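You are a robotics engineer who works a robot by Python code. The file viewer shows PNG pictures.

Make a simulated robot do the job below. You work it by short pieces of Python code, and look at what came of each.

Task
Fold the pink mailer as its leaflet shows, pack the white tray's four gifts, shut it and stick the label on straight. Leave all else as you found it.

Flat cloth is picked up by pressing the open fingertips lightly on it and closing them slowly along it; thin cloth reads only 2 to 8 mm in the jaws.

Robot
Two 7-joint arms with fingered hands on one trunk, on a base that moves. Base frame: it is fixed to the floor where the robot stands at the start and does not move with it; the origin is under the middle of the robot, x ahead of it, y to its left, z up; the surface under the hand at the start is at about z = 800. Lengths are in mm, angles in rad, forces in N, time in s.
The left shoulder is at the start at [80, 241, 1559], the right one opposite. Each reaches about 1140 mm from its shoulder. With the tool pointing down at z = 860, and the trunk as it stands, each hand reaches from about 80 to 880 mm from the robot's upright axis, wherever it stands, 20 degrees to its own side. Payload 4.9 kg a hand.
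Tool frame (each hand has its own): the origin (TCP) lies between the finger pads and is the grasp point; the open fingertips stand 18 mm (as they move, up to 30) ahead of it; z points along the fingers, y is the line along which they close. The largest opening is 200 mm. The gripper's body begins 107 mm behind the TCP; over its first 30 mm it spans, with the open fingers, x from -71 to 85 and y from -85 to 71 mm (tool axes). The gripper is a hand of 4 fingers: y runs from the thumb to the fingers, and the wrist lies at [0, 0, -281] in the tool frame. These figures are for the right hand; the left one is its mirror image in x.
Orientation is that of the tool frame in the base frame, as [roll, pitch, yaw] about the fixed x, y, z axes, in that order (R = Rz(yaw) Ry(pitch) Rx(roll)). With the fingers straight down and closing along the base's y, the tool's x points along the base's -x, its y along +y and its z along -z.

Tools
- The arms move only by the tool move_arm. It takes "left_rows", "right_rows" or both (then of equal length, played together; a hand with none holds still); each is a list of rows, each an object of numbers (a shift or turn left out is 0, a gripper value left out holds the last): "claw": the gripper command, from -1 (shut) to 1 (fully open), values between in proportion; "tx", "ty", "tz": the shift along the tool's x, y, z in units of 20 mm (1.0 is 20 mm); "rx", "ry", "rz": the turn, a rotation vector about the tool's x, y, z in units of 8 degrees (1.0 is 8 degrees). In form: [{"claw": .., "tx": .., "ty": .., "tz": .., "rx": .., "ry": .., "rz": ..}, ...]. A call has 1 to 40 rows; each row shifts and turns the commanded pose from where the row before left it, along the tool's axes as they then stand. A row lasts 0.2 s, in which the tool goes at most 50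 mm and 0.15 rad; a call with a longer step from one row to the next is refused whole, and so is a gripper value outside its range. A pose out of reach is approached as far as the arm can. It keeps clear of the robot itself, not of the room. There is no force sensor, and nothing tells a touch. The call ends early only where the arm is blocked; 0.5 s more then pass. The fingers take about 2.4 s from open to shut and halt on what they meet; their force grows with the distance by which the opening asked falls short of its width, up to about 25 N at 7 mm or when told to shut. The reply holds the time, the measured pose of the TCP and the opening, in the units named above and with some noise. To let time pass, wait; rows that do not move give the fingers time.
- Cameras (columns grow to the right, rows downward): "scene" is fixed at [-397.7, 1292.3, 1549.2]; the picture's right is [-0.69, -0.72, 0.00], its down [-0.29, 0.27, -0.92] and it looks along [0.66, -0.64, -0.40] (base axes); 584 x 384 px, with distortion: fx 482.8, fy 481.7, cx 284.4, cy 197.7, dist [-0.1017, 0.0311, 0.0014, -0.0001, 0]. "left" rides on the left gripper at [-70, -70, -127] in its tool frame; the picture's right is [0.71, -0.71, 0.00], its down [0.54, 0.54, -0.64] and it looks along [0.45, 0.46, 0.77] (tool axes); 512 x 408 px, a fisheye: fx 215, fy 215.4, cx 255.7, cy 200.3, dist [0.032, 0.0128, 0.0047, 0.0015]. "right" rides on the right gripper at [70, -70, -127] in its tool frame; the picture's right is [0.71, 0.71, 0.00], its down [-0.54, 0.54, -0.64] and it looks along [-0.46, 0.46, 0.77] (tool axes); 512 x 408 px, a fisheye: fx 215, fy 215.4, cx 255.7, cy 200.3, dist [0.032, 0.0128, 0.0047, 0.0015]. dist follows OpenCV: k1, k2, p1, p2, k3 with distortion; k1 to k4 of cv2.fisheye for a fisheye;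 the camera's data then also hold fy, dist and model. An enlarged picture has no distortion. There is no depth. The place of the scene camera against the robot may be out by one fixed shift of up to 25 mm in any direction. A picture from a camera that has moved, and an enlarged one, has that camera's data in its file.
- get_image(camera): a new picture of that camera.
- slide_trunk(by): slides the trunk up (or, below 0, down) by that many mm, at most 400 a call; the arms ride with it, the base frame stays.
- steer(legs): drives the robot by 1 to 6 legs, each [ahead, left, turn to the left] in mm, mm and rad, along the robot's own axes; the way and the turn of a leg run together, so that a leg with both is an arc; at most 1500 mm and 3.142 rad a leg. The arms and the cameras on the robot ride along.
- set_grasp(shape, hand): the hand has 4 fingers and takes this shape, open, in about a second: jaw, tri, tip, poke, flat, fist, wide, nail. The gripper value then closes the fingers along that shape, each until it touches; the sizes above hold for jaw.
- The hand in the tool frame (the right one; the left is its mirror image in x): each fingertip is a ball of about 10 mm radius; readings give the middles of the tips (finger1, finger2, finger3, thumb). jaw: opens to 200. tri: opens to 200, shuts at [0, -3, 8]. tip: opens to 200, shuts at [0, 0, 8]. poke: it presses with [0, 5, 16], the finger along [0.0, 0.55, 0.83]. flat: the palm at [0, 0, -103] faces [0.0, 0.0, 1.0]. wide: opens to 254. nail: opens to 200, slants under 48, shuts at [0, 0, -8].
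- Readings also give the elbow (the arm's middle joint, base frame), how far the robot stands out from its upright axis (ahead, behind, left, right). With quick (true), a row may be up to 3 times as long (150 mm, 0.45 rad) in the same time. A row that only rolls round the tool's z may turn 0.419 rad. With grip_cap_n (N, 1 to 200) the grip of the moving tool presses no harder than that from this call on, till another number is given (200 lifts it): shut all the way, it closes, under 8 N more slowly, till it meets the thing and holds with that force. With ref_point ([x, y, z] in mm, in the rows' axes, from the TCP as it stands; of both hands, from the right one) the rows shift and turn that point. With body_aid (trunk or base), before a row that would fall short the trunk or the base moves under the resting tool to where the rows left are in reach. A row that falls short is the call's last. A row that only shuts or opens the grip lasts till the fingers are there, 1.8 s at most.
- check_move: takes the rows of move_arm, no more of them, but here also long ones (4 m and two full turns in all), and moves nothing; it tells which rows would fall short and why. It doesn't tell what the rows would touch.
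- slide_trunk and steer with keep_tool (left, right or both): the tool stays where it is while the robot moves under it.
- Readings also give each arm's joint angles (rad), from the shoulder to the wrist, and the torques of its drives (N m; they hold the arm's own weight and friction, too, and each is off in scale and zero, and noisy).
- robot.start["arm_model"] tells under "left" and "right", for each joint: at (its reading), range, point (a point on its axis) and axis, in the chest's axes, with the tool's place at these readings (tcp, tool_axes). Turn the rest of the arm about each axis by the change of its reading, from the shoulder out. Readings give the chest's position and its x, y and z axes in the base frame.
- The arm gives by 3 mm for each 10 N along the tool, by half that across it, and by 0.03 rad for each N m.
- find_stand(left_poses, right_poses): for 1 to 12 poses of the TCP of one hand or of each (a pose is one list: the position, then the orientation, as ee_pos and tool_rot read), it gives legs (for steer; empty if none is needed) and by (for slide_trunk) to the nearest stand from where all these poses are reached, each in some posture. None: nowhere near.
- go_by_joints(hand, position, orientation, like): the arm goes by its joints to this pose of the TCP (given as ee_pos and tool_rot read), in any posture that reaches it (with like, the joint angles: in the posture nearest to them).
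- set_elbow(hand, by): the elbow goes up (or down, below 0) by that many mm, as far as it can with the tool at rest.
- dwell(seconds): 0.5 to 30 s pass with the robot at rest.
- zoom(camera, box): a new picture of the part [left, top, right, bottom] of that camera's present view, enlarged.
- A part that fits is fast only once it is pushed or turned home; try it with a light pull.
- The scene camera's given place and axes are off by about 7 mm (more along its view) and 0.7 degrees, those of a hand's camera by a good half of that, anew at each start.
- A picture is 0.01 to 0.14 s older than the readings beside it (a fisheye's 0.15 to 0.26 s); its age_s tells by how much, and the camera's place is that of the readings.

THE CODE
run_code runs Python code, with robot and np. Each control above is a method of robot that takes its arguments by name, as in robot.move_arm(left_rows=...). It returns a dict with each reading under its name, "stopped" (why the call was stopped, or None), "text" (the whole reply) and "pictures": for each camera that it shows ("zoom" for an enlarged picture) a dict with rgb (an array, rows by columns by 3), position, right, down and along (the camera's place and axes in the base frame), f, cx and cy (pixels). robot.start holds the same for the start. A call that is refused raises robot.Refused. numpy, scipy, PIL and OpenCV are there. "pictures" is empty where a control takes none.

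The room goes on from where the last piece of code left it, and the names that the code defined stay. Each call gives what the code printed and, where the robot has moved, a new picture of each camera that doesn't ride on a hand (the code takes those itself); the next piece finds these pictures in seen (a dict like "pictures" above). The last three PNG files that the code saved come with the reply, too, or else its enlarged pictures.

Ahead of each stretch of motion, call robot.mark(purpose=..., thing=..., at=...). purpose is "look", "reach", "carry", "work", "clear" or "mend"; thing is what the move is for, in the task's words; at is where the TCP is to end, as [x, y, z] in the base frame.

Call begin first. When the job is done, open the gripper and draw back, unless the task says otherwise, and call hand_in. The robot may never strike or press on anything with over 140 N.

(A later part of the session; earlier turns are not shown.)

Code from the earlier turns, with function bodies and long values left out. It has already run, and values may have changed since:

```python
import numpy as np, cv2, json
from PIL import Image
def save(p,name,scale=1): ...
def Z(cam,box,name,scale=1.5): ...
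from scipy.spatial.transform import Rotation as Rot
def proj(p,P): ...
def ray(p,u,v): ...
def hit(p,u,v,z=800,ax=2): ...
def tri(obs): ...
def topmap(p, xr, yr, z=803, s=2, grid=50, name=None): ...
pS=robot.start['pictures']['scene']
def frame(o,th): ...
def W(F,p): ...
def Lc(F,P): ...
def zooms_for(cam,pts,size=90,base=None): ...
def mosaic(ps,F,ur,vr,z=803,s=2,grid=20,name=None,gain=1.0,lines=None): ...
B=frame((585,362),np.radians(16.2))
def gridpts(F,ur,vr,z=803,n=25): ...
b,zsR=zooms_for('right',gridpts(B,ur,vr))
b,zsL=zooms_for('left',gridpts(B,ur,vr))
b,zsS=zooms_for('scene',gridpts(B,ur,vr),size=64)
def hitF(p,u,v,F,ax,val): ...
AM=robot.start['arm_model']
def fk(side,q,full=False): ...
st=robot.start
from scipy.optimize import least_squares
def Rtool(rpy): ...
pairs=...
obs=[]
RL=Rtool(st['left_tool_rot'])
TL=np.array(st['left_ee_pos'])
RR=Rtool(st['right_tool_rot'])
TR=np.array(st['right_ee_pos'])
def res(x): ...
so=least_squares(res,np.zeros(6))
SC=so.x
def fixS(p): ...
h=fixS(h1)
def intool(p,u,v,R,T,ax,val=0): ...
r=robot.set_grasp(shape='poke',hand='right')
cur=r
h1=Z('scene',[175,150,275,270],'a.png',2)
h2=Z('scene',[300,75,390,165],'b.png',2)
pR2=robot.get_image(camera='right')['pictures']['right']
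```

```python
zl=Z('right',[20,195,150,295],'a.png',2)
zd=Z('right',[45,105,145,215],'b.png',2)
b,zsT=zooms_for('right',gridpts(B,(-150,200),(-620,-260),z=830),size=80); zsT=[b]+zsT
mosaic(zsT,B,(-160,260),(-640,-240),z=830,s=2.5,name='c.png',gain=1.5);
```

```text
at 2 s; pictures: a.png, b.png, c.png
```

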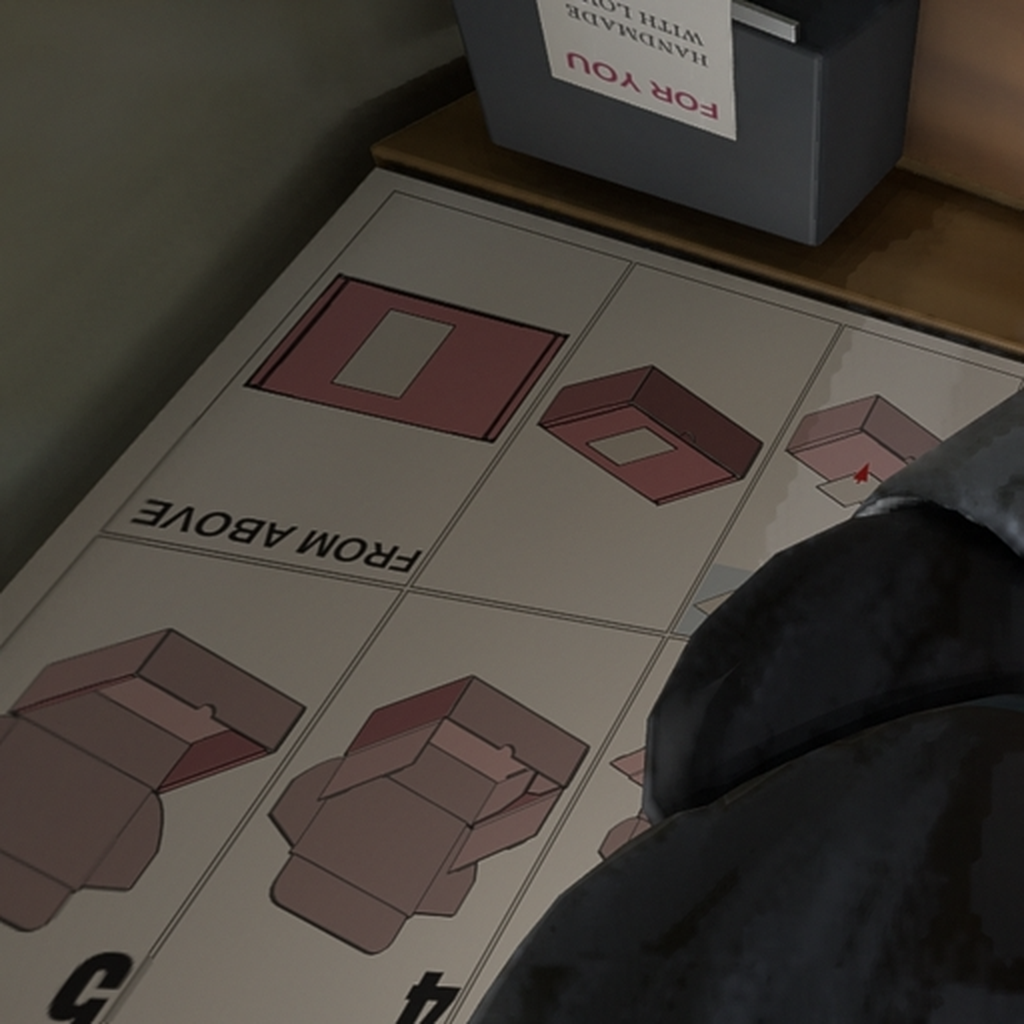

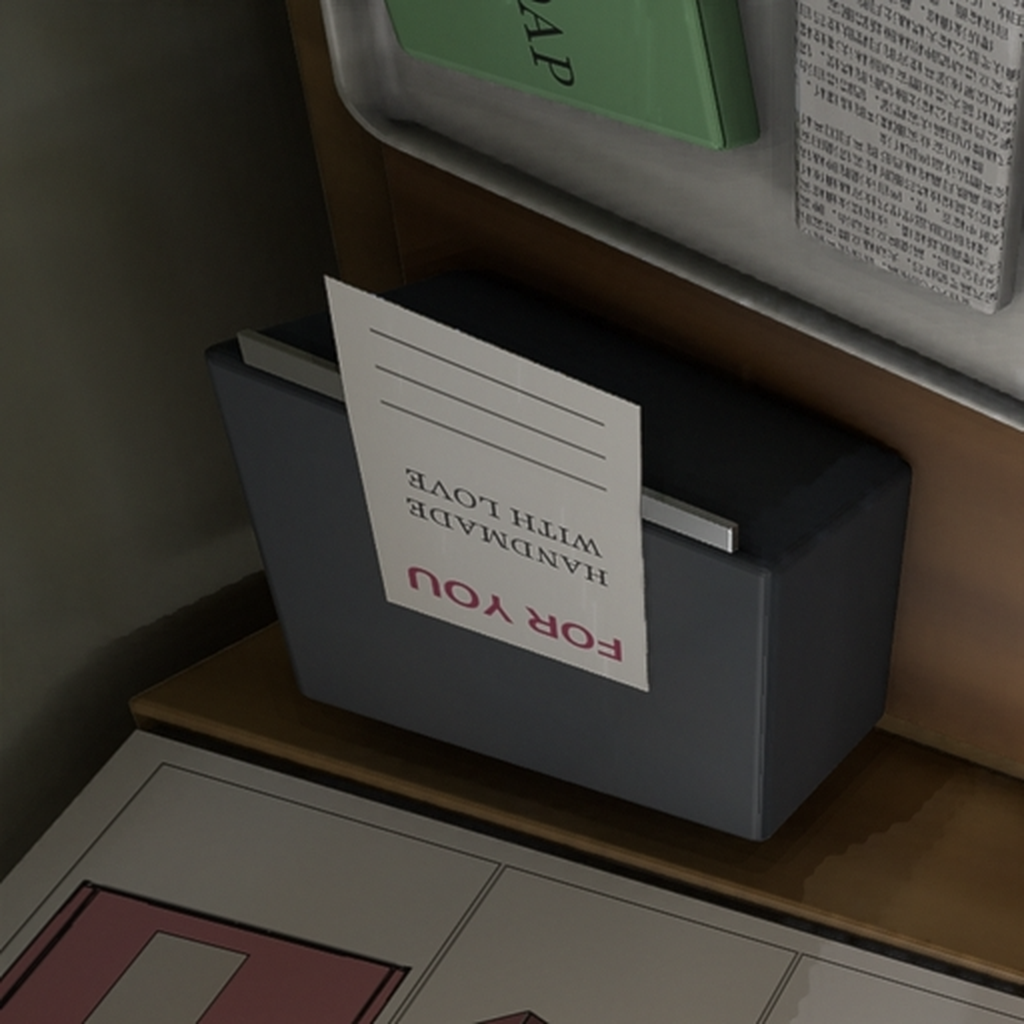

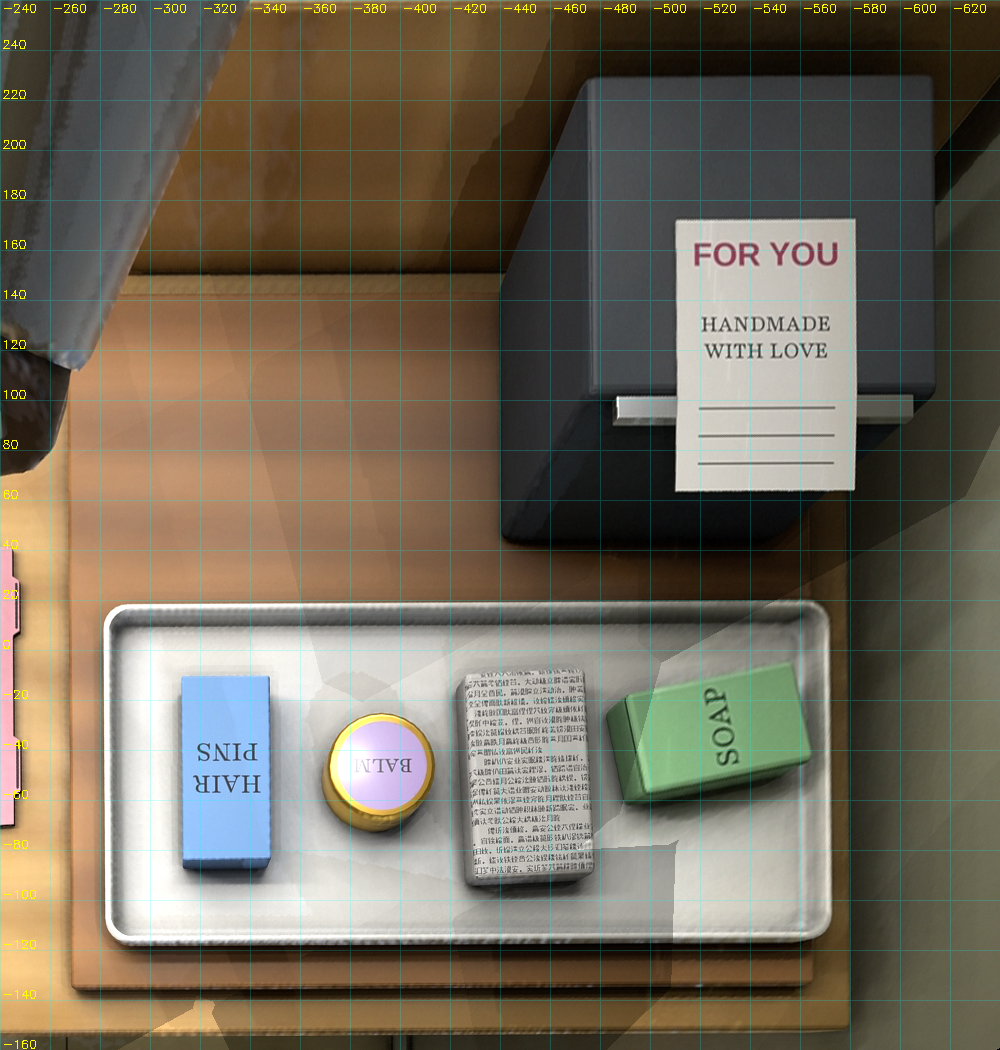

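```python
def rz(a): return Rot.from_euler('z',a,degrees=True).as_matrix()
def ori(ydeg,tilt=0,lean=0,F=None):
    """tool pointing down with its y toward azimuth ydeg (0=+u, 90=+v); then the wrist leans by tilt toward azimuth lean"""
    F=F or B
    y=np.array([np.cos(np.radians(ydeg)),np.sin(np.radians(ydeg)),0]); z=np.array([0,0,-1.]); R=np.stack([np.cross(y,z),y,z],1)
    d=np.array([np.cos(np.radians(lean)),np.sin(np.radians(lean)),0]); ax=np.cross([0,0,1.],d)
    return F['R']@Rot.from_rotvec(ax*np.radians(tilt)).as_matrix()@R
def ik_all(side,T,R,C,CA,n=24,seed=0):
    rng=np.random.default_rng(seed); m=AM[side]; lo,hi=np.array(m['range']).T
    Tc=CA.T@(T-C); Rc=CA.T@R; out=[]
    def f(q):
        t,r=fk(side,q); return np.r_[(t-Tc)/100,Rot.from_matrix(r@Rc.T).as_rotvec()]
    for i in range(n):
        q0=np.clip(np.array(m['at'])+rng.normal(size=7)*0.6*(i>0),lo+.01,hi-.01)
        s=least_squares(f,q0,bounds=(lo,hi),max_nfev=60)
        if s.cost<1e-6: out.append(s.x)
    return out
def stand(u,v,dz=0,dth=0):
    R=rz(np.degrees(B['th'])+dth); return W(B,[u,v,0])+R@np.array([5.4,2.2,0])+np.array([0,0,1558.1+dz]),R
def rep(side,T,R,C,CA):
    sol=ik_all(side,T,R,C,CA,10)
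    if not sol: print('  none'); return
    for q in sol[:4]:
        e=Lc(B,CA@fk(side,q,True)[2][3]+C); print('  ',q.round(2),'elbow',e.round())
C1,CA1=stand(-570,-10)
print('right keep'); rep('right',TR,RR,C1,CA1)
print('left keep'); rep('left',TL,RL,C1,CA1)
print('far scoop'); rep('left',W(B,[275,20,803]),ori(0),*stand(-570,-10,-200))
print('far scoop tilt'); rep('left',W(B,[275,20,803]),ori(0,10,180),*stand(-570,-10,-150))
print('front scoop'); rep('left',W(B,[-100,60,803]),ori(0),*stand(-570,-10,-150))
print('hold'); rep('right',W(B,[40,-80,813]),ori(100,35,-80),*stand(-570,-10,-150))
```

```text
right keep
   [-1.69 -0.49  1.41  2.15  0.54 -2.01 -0.74] elbow [-424. -451. 1161.]
   [-1.37  0.52  1.75  2.15 -0.57 -1.99 -1.94] elbow [-406.  -46. 1168.]
   [ 1.76 -0.49 -1.41  2.15 -0.54 -2.01 -1.9 ] elbow [-411.  -59. 1160.]
   [ 1.76 -0.49 -1.41  2.15 -0.54 -2.   -1.91] elbow [-411.  -57. 1161.]
left keep
   [ 0.69  0.23 -0.8   1.71  0.18 -1.87  1.44] elbow [-370.  290. 1131.]
   [-0.06  0.17  0.08  1.71 -0.01 -1.89  1.26] elbow [-372.  227. 1126.]
   [ 0.24  0.17 -0.26  1.71  0.05 -1.88  1.32] elbow [-372.  248. 1126.]
   [ 0.31  0.18 -0.34  1.71  0.07 -1.88  1.34] elbow [-372.  254. 1126.]
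far scoop
   [ 0.    1.03 -0.93  0.67  0.76 -1.48  0.52] elbow [ -94.  198. 1150.]
   [-0.21  0.92 -0.18  0.67  0.15 -1.58  0.32] elbow [-119.  144. 1121.]
   [-0.09  0.96 -0.58  0.67  0.47 -1.54  0.43] elbow [-107.  175. 1132.]
   [-0.14  0.94 -0.4   0.67  0.32 -1.56  0.38] elbow [-113.  161. 1125.]
far scoop tilt
   [ 0.13  0.95 -1.17  0.86  0.75 -1.3   0.67] elbow [-115.  241. 1163.]
   [-0.21  0.74 -0.16  0.86  0.06 -1.44  0.34] elbow [-166.  153. 1108.]
   [-0.28  0.74 -0.01  0.86 -0.04 -1.44  0.29] elbow [-171.  137. 1107.]
   [-0.04  0.79 -0.58  0.86  0.32 -1.41  0.48] elbow [-148.  193. 1120.]
front scoop
   [-0.61 -0.03  0.19  2.    0.01 -1.97  0.42] elbow [-462.  222.  961.]
   [ 0.05 -0.03 -0.45  2.   -0.01 -1.97  0.4 ] elbow [-465.  214.  961.]
   [-0.28 -0.03 -0.13  2.   -0.   -1.97  0.41] elbow [-463.  218.  961.]
   [ 0.52 -0.05 -0.9   2.   -0.04 -1.97  0.37] elbow [-469.  204.  961.]
hold
   [-0.76  0.36  0.96  1.57  0.31 -1.97 -1.79] elbow [-336. -154.  998.]
   [ 0.26  0.25 -0.34  1.57  0.71 -1.81 -1.49] elbow [-341. -275.  985.]
   [-0.61  0.3   0.75  1.57  0.41 -1.95 -1.72] elbow [-340. -181.  991.]
   [-0.15  0.24  0.16  1.57  0.59 -1.88 -1.58] elbow [-343. -235.  984.]
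at 2 s; pictures: none, as the robot has not moved
```

```python
from scipy.spatial.transform import Slerp
CMD={s:[np.array(st[s+'_ee_pos'],float),Rtool(st[s+'_tool_rot'])] for s in('left','right')}
CLAW={'left':1.0,'right':1.0}
def claw_of(w): return float(np.clip(w/100-1,-1,1))
def interp(p0,R0,p1,R1,n,ref=None):
    ref=np.zeros(3) if ref is None else np.asarray(ref,float)
    sl=Slerp([0,1],Rot.from_matrix([R0,R1])); a=p0+R0@ref; b=p1+R1@ref; out=[]
    for t in np.arange(1,n+1)/n:
        R=sl(t).as_matrix(); out.append((a+(b-a)*t-R@ref,R))
    return out
def nsteps(p0,R0,p1,R1,v=40,w=0.14):
    return int(max(1,np.ceil(np.linalg.norm(p1-p0)/v),np.ceil(Rot.from_matrix(R0.T@R1).magnitude()/w)))
def path(side,wps,v=40,w=0.14,start=None):
    """wps: dicts p,R,[g width],[n],[v],[ref] -> list of (p,R,claw)"""
    p,R=start or CMD[side]; out=[]
    for wp in wps:
        p1=np.asarray(wp.get('p',p),float); R1=wp.get('R',R)
        n=wp.get('n') or nsteps(p,R,p1,R1,wp.get('v',v),wp.get('w',w))
        seg=interp(p,R,p1,R1,n,wp.get('ref'))
        for i,(a,b) in enumerate(seg):
            g=None
            if 'g' in wp:
                g=claw_of(wp['g']) if 'g0' not in wp else claw_of(wp['g0']+(wp['g']-wp['g0'])*(i+1)/n)
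            out.append((a,b,g))
        p,R=p1,R1
    return out
def rows_of(side,pa):
    p,R=CMD[side]; rows=[]
    for a,b,g in pa:
        t=R.T@(a-p)/20; r=Rot.from_matrix(R.T@b).as_rotvec()/np.radians(8)
        row=dict(tx=t[0],ty=t[1],tz=t[2],rx=r[0],ry=r[1],rz=r[2]); row={k:float(x) for k,x in row.items()}
        if g is not None: row['claw']=float(g)
        rows.append(row); p,R=a,b
    return rows
def pad(side,pa,n,front=False):
    if front: return [(CMD[side][0],CMD[side][1],None)]*(n-len(pa))+pa
    last=pa[-1] if pa else (CMD[side][0],CMD[side][1],None)
    return pa+[(last[0],last[1],None)]*(n-len(pa))
def meas(side,r=None):
    r=r or cur; return np.array(r[side+'_ee_pos'],float),Rtool(r[side+'_tool_rot'])
def status(r=None):
    r=r or cur
    print('t',r['time'],'stopped:',r['stopped'])
    for s in('left','right'):
        p,R=meas(s,r); e=(p-CMD[s][0])@B['R']; er=np.degrees(Rot.from_matrix(R@CMD[s][1].T).as_rotvec()@B['R'])
        print(s,'B',Lc(B,p).round(1),'err',e.round(1),er.round(1),'w',r[s+'_grip_width'],'tips',r[s+'_fingertips'],'\n    q',r[s+'_joint angles'],'tq',r[s+'_joint torques'],'elbow',Lc(B,r[s+'_elbow']).round())
def go(left=None,right=None,quiet=False,**kw):
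    global cur
    n=max(len(left or []),len(right or [])); P={}
    if left: P['left']=pad('left',left,n)
    if right: P['right']=pad('right',right,n)
    for i in range(0,n,40):
        args={s+'_rows':rows_of(s,P[s][i:i+40]) for s in P}
        cur=robot.move_arm(**args,**kw)
        for s in P: CMD[s]=list(P[s][i:i+40][-1][:2])
        if cur['stopped']:
            print('STOPPED',cur['stopped']); print(cur['text'][:600]); break
    if not quiet: status()
    return cur
def chk(left=None,right=None):
    n=max(len(left or []),len(right or [])); a={}
    if left: a['left_rows']=rows_of('left',pad('left',left,n))[:40]
    if right: a['right_rows']=rows_of('right',pad('right',right,n))[:40]
    print(robot.check_move(**a)['text'][:900])
POKE=np.array([0,4.6,6.1])
Rh=ori(135,25,-45)
pl=path('left',[dict(p=W(B,[-60,170,885]),R=ori(0),g=46,n=10)])
pr=path('right',[dict(p=W(B,[0,-190,900]),R=Rh,n=10)])
chk(pl,pr)
```

```text
every row is in reach
left fingertips at the last pose, as now bent (base frame): [[519.0, 368.0, 899.0], [584.0, 539.0, 878.0], [438.0, 649.0, 899.0], [373.0, 478.0, 878.0]]
right fingertips at the last pose, as now bent (base frame): [[636.0, 145.0, 934.0], [625.0, 186.0, 947.0], [665.0, 199.0, 934.0], [633.0, 182.0, 897.0]]
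at 2 s; pictures: scene
```

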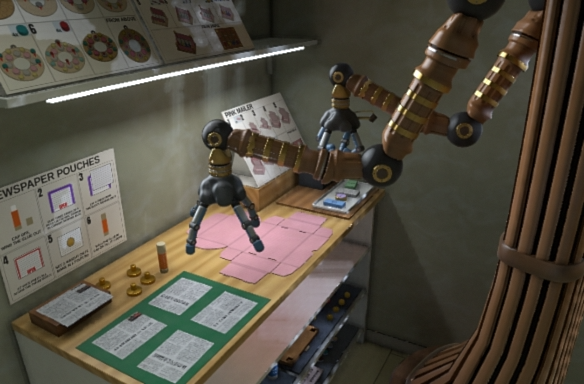

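```python
robot.mark(purpose='reach',thing='pink mailer',at=list(W(B,[-60,170,885])))
go(pl,pr)
tgt=W(B,[-550,-10,0])[:2]-np.array([-0.6,1.3]); th=B['th']+0.001
A=np.array([[np.sin(th),-(1-np.cos(th))],[1-np.cos(th),np.sin(th)]])/th
leg=np.linalg.solve(A,tgt); print(tgt,leg)
cur=robot.steer(legs=[[float(leg[0]),float(leg[1]),float(th)]],keep_tool='both')
print(cur['text']); status()
```

```text
t 5.8 stopped: None
left B [-60.4 168.9 884.9] err [-0.4 -1.1 -0.1] [-0.1 -0.1  0. ] w 46.8 tips [[-146.7, -0.1, -12.6], [0.4, 32.1, -8.6], [145.8, -0.3, -12.5], [0.2, -32.2, -7.2]] 
    q [0.538, 0.051, 0.058, 1.754, -0.002, -1.798, -0.312] tq [-0.47, 15.0, 1.14, 12.17, -0.16, -0.27, 0.39] elbow [-459.   43. 1117.]
right B [   2.6 -188.2  898.7] err [ 2.6  1.8 -1.3] [0.  0.2 0.1] w 0.0 tips [[33.7, 0.2, -38.5], [-0.4, 33.6, -39.5], [-34.5, 0.2, -38.4], [-0.3, -0.9, 7.9]] 
    q [-0.586, 0.846, 0.304, 0.504, 0.113, -1.599, -2.241] tq [0.46, 35.29, 0.15, 13.37, 0.0, -0.74, 0.17] elbow [-302. -346. 1290.]
[ 60.22838394 197.65195482] [ 87.86496979 187.77938608]
time: 15.9
left_ee_pos: [481.1, 506.4, 886.1]
left_tool_rot: [3.142, 0.0, 1.848]
left_grip_width: 47.0
left_shape: nail
left_fingertips: [[-142.9, -0.2, -11.6], [0.4, 32.1, -8.6], [143.4, -0.2, -11.7], [0.6, -33.2, -7.8]]
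left_joint angles: [0.178, -0.099, -0.3, 1.908, -0.03, -1.81, 0.11]
left_joint torques: [-1.46, 10.32, 1.29, 12.36, -0.16, -0.3, 0.42]
left_elbow: [72.5, 437.4, 1111.1]
right_ee_pos: [638.3, 179.4, 899.2]
right_tool_rot: [2.702, 0.0, -2.073]
right_grip_width: 0.0
right_shape: poke
right_fingertips: [[33.7, 0.2, -38.5], [-0.4, 33.6, -39.5], [-34.5, 0.2, -38.4], [-0.3, -0.9, 7.9]]
right_joint angles: [0.295, 0.227, -0.314, 1.513, 0.417, -2.016, -2.231]
right_joint torques: [0.53, 20.03, 2.73, 14.67, -0.14, -0.74, 0.19]
right_elbow: [342.1, 1.1, 1132.1]
trunk travel left (down, up): [-577.0, 263.0]
robot x, y, heading: [58.6, 196.8, 0.282]
stands out: [686.0, 300.0, 337.0, 344.0]
chest position: [65.1, 199.0, 1558.9]
chest axes: [[0.9607, 0.2774, -0.003], [-0.2774, 0.9607, 0.0003], [0.003, 0.0006, 1.0]]
t 15.9 stopped: None
left B [-59.5 167.7 886.1] err [ 0.5 -2.3  1.1] [ 0.   0.  -0.3] w 47.0 tips [[-142.9, -0.2, -11.6], [0.4, 32.1, -8.6], [143.4, -0.2, -11.7], [0.6, -33.2, -7.8]] 
    q [0.178, -0.099, -0.3, 1.908, -0.03, -1.81, 0.11] tq [-1.46, 10.32, 1.29, 12.36, -0.16, -0.3, 0.42] elbow [-471.  215. 1111.]
right B [ 2.000e-01 -1.902e+02  8.992e+02] err [ 0.2 -0.2 -0.8] [0.1 0.1 0. ] w 0.0 tips [[33.7, 0.2, -38.5], [-0.4, 33.6, -39.5], [-34.5, 0.2, -38.4], [-0.3, -0.9, 7.9]] 
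    q [0.295, 0.227, -0.314, 1.513, 0.417, -2.016, -2.231] tq [0.53, 20.03, 2.73, 14.67, -0.14, -0.74, 0.19] elbow [-334. -279. 1132.]
at 16 s; pictures: scene
```

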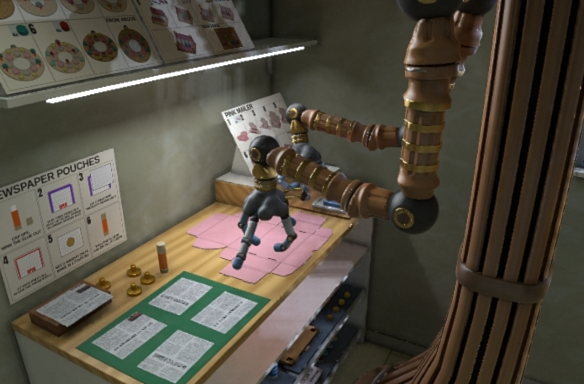

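```python
def pic(cam): return robot.get_image(camera=cam)['pictures'][cam]
pL=pic('left'); pR=pic('right')
Image.fromarray(np.hstack([pL['rgb'],pR['rgb']])).resize((1536,612),Image.LANCZOS).save('a.png')
def zoomat(cam,P,half=40,name=None,scale=2,base=None):
    base=base or (pS if cam=='scene' else pic(cam))
    bb=fixS(base) if cam=='scene' else base
    u,v=proj(bb,np.asarray(P,float)); H,Wd=base['rgb'].shape[:2]; hw=half*(1.5 if cam=='scene' else 1)
    u=np.clip(u,hw,Wd-hw); v=np.clip(v,half,H-half)
    z=robot.zoom(camera=cam,box=[int(u-hw),int(v-half),int(u+hw),int(v+half)])['pictures']['zoom']
    if cam=='scene': z=fixS(z)
    if name: save(z,name,scale)
    return z
T,R=meas('left')
zn=zoomat('scene',T+[0,0,40],32,'b.png')
zn2=zoomat('left',T+R@[0,0,-8],70,'c.png')
```

```text
at 16 s; pictures: a.png, b.png, c.png
```

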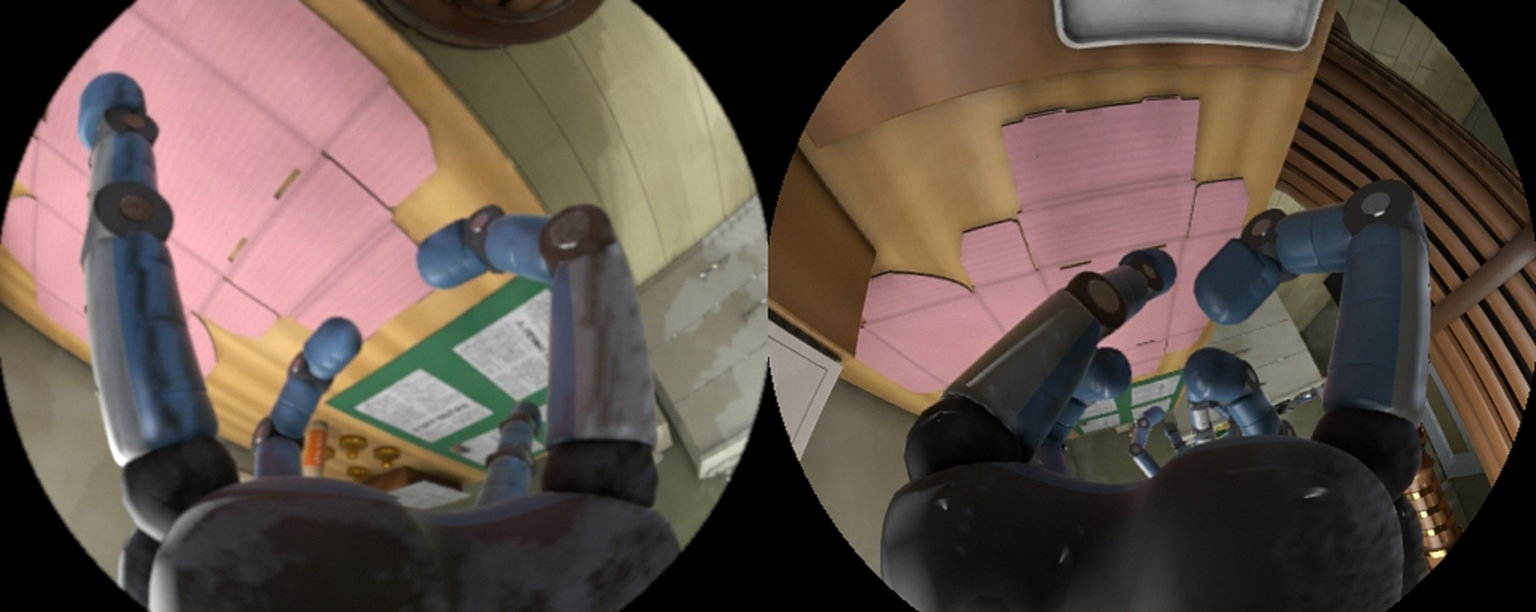

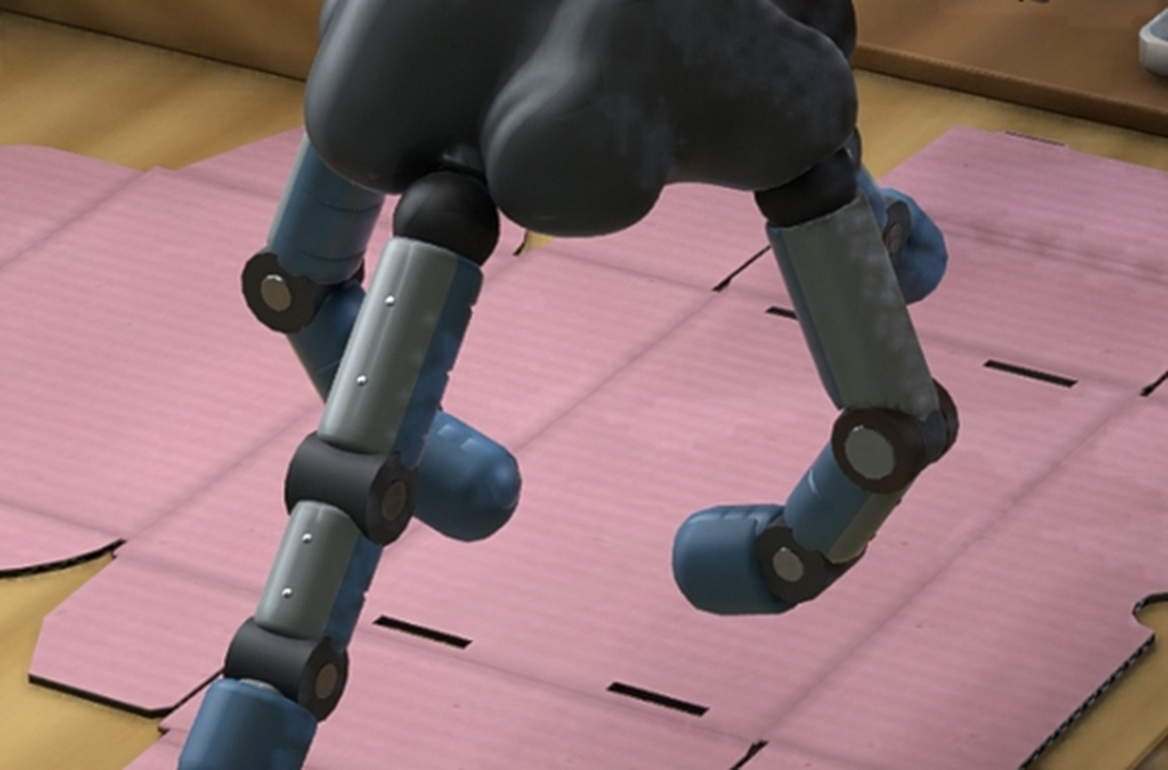

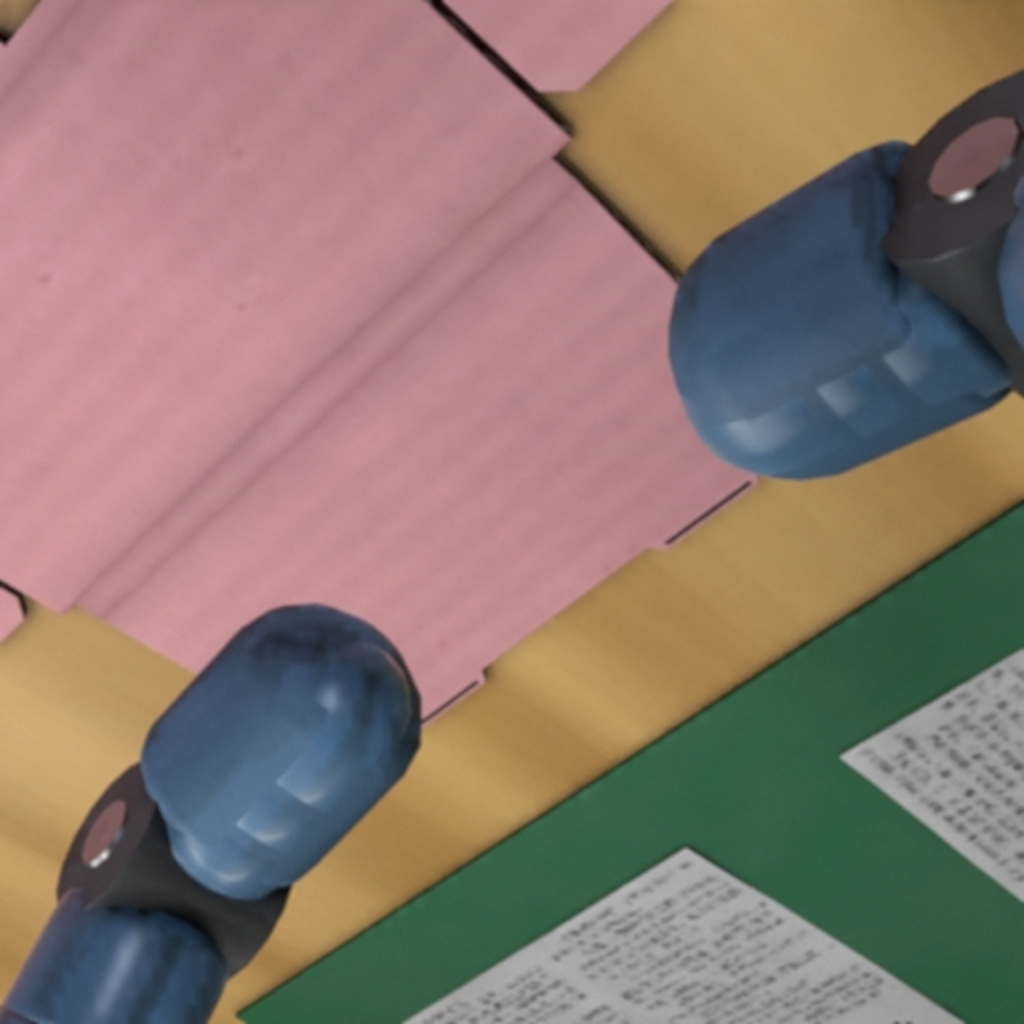

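```python
T,R=meas('left')
for n,(u,v) in dict(base=(812,195),pip=(895,440),dip=(815,560),tip=(722,562),end=(672,560)).items(): print(n,intool(zn,u/2,v/2,R,T,0).round(1))
ur,vr=(-170,350),(-280,280)
b,zsR2=zooms_for('right',gridpts(B,ur,vr),size=110); zsR2=[b]+zsR2; mR2=mosaic(zsR2,B,ur,vr,s=2.2,name='a.png',gain=1.2)
b,zsL2=zooms_for('left',gridpts(B,ur,vr),size=110); zsL2=[b]+zsL2; mL2=mosaic(zsL2,B,ur,vr,s=2.2,name='b.png',gain=1.1)
st2=dict(cur)
```

```text
base [   0.   -60.2 -103.1]
pip [  0.  -81.6 -47.5]
dip [  0.  -61.1 -11.3]
tip [  0.  -36.4  -4. ]
end [  0.  -23.   -0.8]
at 16 s; pictures: a.png, b.png
```

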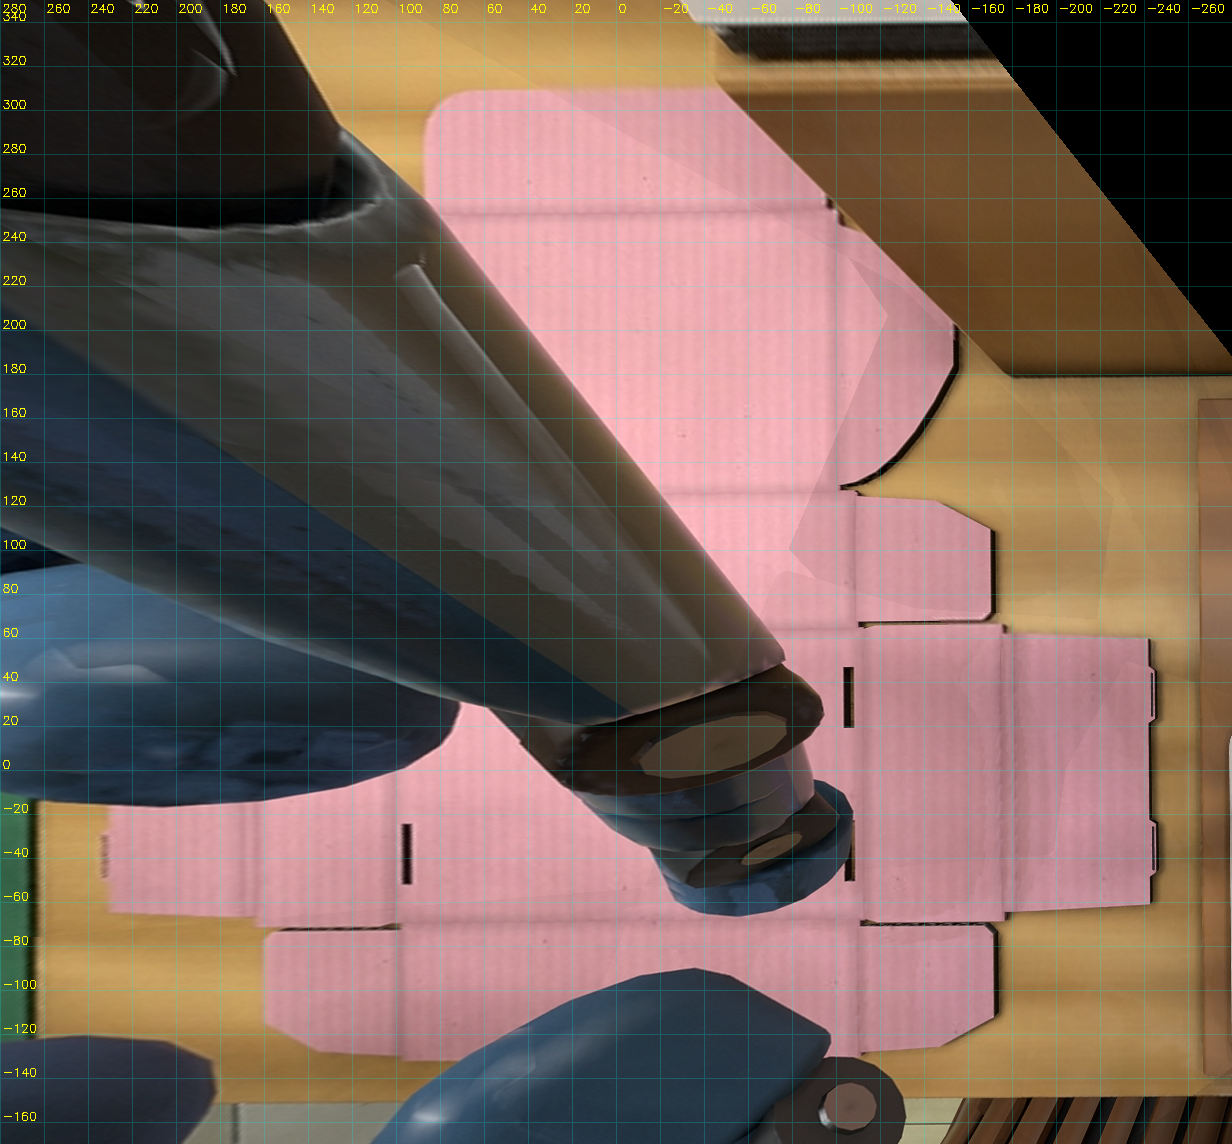

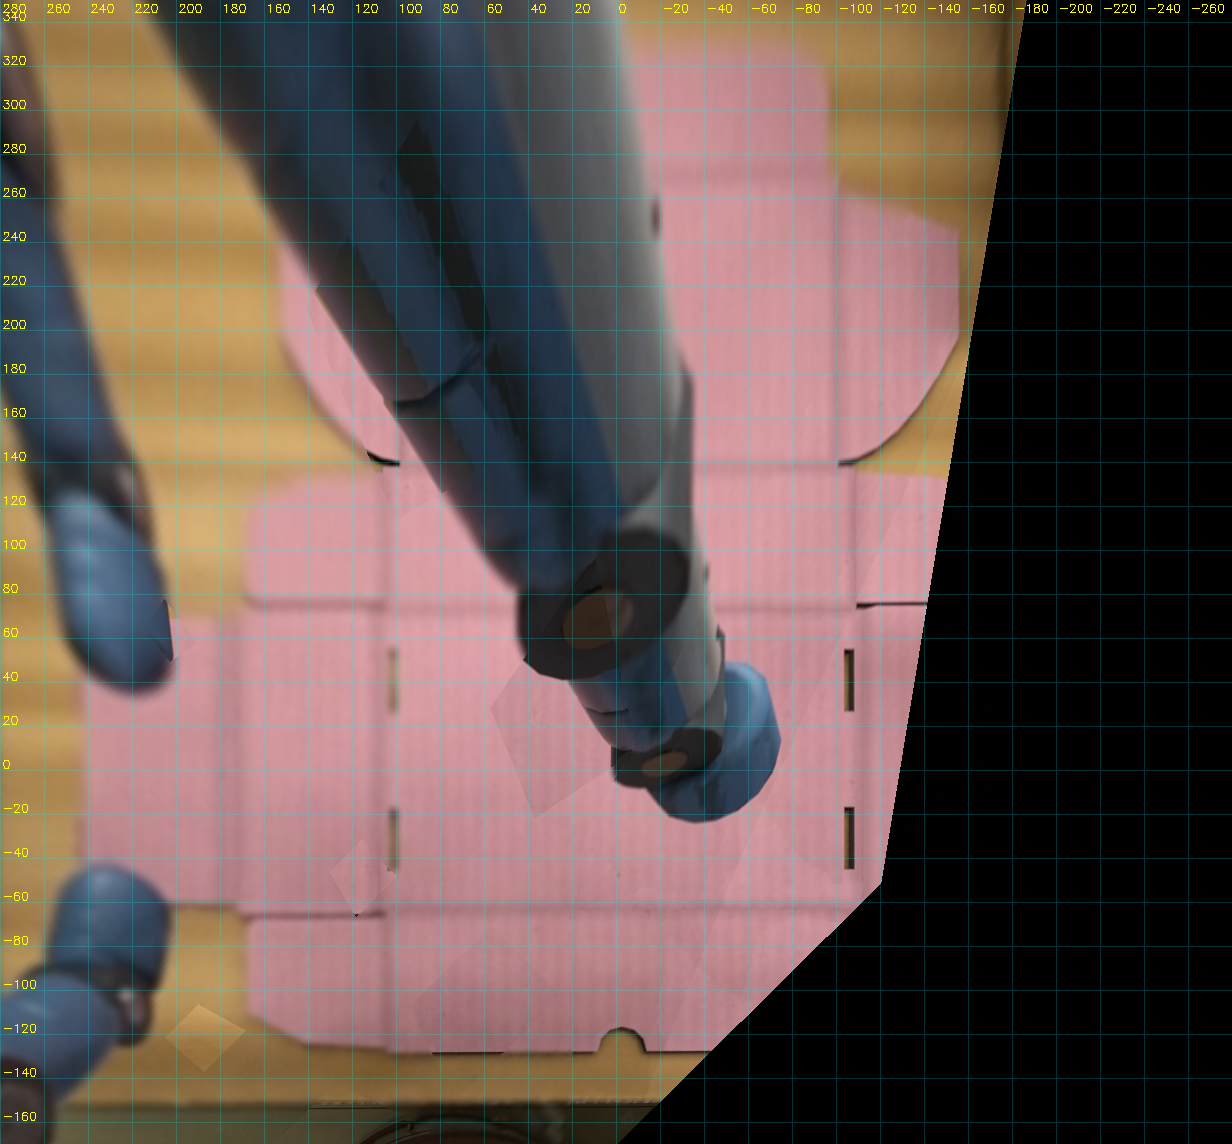

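```python
def mp(c,r): return W(B,[350-r/2.2,280-c/2.2,803])
V={
'R1':('right',zsR[0],st,dict(sLB=(400,701),sLF=(400,854),sRB=(844,698),sRF=(844,851),no=(623,1035),iRF=(1143,905),iRB=(1142,642),dR1=(949,268),dR2=(949,368),eRB=(986,532),eRF=(988,1017),lc=(833,213),eLB=(258,536),k1=(641,181),k2=(679,437),k3=(619,887),k4=(540,940))),
'L1':('left',zsL[0],st,dict(sLB=(393,698),sLF=(394,855),no=(622,1041),iLB=(86,644),iLF=(87,915),eLB=(246,528),eLF=(248,1028),k3=(618,889),k4=(537,943))),
'R2':('right',zsR2[0],st2,dict(sLF=(407,854),sRB=(849,697),iRF=(1150,904),iRB=(1149,639),dR2=(954,366),eRB=(991,530),eRF=(994,1016),iLF=(109,911),eLF=(265,1023),k1=(645,178),k2=(682,436),k4=(545,941))),
'L2':('left',zsL2[0],st2,dict(sLB=(392,680),sLF=(393,840),sRB=(849,680),sRF=(849,838),no=(621,1028),dR1=(959,231),dR2=(959,338),eLF=(248,1014))),
'S':('scene',zsS[0],None,dict(sLF=(414,809),sRB=(861,650),sRF=(865,804),no=(644,991),iLB=(107,605),iLF=(112,870),iRB=(1162,592),iRF=(1170,855),eRB=(1001,481),eRF=(1013,969),eLB=(263,492),eLF=(273,982),lc=(837,161),k3=(638,841)))}
names=sorted({k for v in V.values() for k in v[3]})
def camR(p): return np.stack([p['right'],p['down'],p['along']],1)
extra=[o for o in obs[12:]]
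def res2(x):
    cams=dict(left=x[0:6],right=x[6:12],scene=x[12:18]); z=x[18]; F=x[19:19+2*len(names)].reshape(-1,2); pv=x[19+2*len(names):].reshape(-1,6); r=[]
    for j,(k,(c,p,_,f)) in enumerate(V.items()):
        Rc=camR(p); e=cams[c]+(pv[j] if c!='scene' else 0)
        o=p['position']+Rc@e[:3]; Q=Rot.from_rotvec(Rc@e[3:]).as_matrix()
        for n,uv in f.items():
            d=mp(*uv)-p['position']; d/=np.linalg.norm(d); P=W(B,[*F[names.index(n)],z])
            r+=list(np.cross(Q@d,P-o)/0.5)
        if c=='scene':
            for d,P,w in extra: r+=list(w*np.cross(Q@d,P-o)/2)
    return np.r_[r,x[0:3]/3,x[3:6]/0.005,x[6:9]/3,x[9:12]/0.005,x[12:15]/15,x[15:18]/0.01,(z-803)/5,(pv/np.array([.4,.4,.4,.001,.001,.001])).ravel()]
F0=np.array([np.mean([Lc(B,mp(*v[3][n]))[:2] for k,v in V.items() if n in v[3] and k!='S'],0) for n in names])
so=least_squares(res2,np.r_[np.zeros(18),803,F0.ravel(),np.zeros(30)],x_scale='jac'); x=so.x
cov=np.linalg.inv(so.jac.T@so.jac); sd=np.sqrt(np.diag(cov))
np.set_printoptions(suppress=True,linewidth=160)
print('cost',so.cost,len(so.fun)); print('L',x[:3].round(1),np.degrees(x[3:6]).round(2),'R',x[6:9].round(1),np.degrees(x[9:12]).round(2),'S',x[12:15].round(1),np.degrees(x[15:18]).round(2),'z',x[18],sd[18])
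FE={n:x[19+2*i:21+2*i] for i,n in enumerate(names)}
for i,n in enumerate(names): print(n,FE[n].round(1),sd[19+2*i:21+2*i].round(1))
CAL=dict(left=x[0:6].copy(),right=x[6:12].copy(),scene=x[12:18].copy())
def fix(p,c):
    q=dict(p); Rc=camR(p); e=CAL[c]; Q=Rot.from_rotvec(Rc@e[3:]).as_matrix(); q['position']=np.array(p['position'])+Rc@e[:3]
    for k in('right','down','along'): q[k]=Q@np.array(p[k])
    return q
fixS=lambda p: fix(p,'scene')
```

```text
cost 13.938740367770402 244
L [-0.9 -4.4  3. ] [ 0.27  0.12 -0.02] R [-3.2  0.6 -0.6] [-0.14 -0.01 -0.08] S [ 8.2 12.8 -8.9] [0.18 0.15 0.49] z 801.6466728267606 1.1657807403614695
dR1 [ 235.2 -151.4] [1.2 1.1]
dR2 [ 188.5 -151.9] [1. 1.]
eLB [111.1 165.6] [0.7 0.7]
eLF [-112.6  164.3] [0.6 0.6]
eRB [ 113.3 -168.9] [0.8 1. ]
eRF [-109.2 -170.3] [0.8 0.8]
iLB [ 59.4 237.2] [0.7 0.7]
iLF [-61.5 236.6] [0.7 0.7]
iRB [  62.8 -241. ] [0.9 1. ]
iRF [ -57.9 -241.6] [0.9 0.9]
k1 [275.   -9.8] [1.2 1.2]
k2 [156.6 -27.5] [0.9 1. ]
k3 [-50.1  -1.2] [0.6 0.7]
k4 [-74.6  35.1] [0.6 0.7]
lc [260.6 -97.8] [1.1 1.1]
no [-118.2   -3. ] [0.6 0.7]
sLB [35.5 99.9] [0.6 0.6]
sLF [-35.   99.4] [0.5 0.6]
sRB [  36.8 -103.9] [0.7 0.8]
sRF [ -33.6 -104.3] [0.7 0.8]
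at 16 s; pictures: none, as the robot has not moved
```

```python
X=frame(W(B,[0.9,-2.2,0]),B['th']+np.radians(0.38))
def pic(cam): return fix(robot.get_image(camera=cam)['pictures'][cam],cam)
def zoomat(cam,P,half=40,name=None,scale=2,gain=1):
    base=fixS(pS) if cam=='scene' else pic(cam)
    u,v=proj(base,np.asarray(P,float)); H,Wd=base['rgb'].shape[:2]; hw=half*(1.5 if cam=='scene' else 1)
    u=np.clip(u,hw,Wd-hw); v=np.clip(v,half,H-half)
    z=fix(robot.zoom(camera=cam,box=[int(u-hw),int(v-half),int(u+hw),int(v+half)])['pictures']['zoom'],cam)
    if gain!=1: z['rgb']=np.clip(z['rgb'].astype(float)*gain,0,255).astype(np.uint8)
    if name: save(z,name,scale)
    return z
mosaic([fix(p,'right') for p in zsR],X,(-160,100),(-260,60),z=801.7,s=4,grid=10,name='a.png',gain=1.25)
mosaic([fix(p,'right') for p in zsR],X,(50,330),(-200,120),z=801.7,s=4,grid=10,name='b.png',gain=1.15)
mosaic([fix(p,'left') for p in zsL],X,(-160,130),(-40,280),z=801.7,s=4,grid=10,name='c.png',gain=1.15);
```

```text
at 16 s; pictures: a.png, b.png, c.png
```

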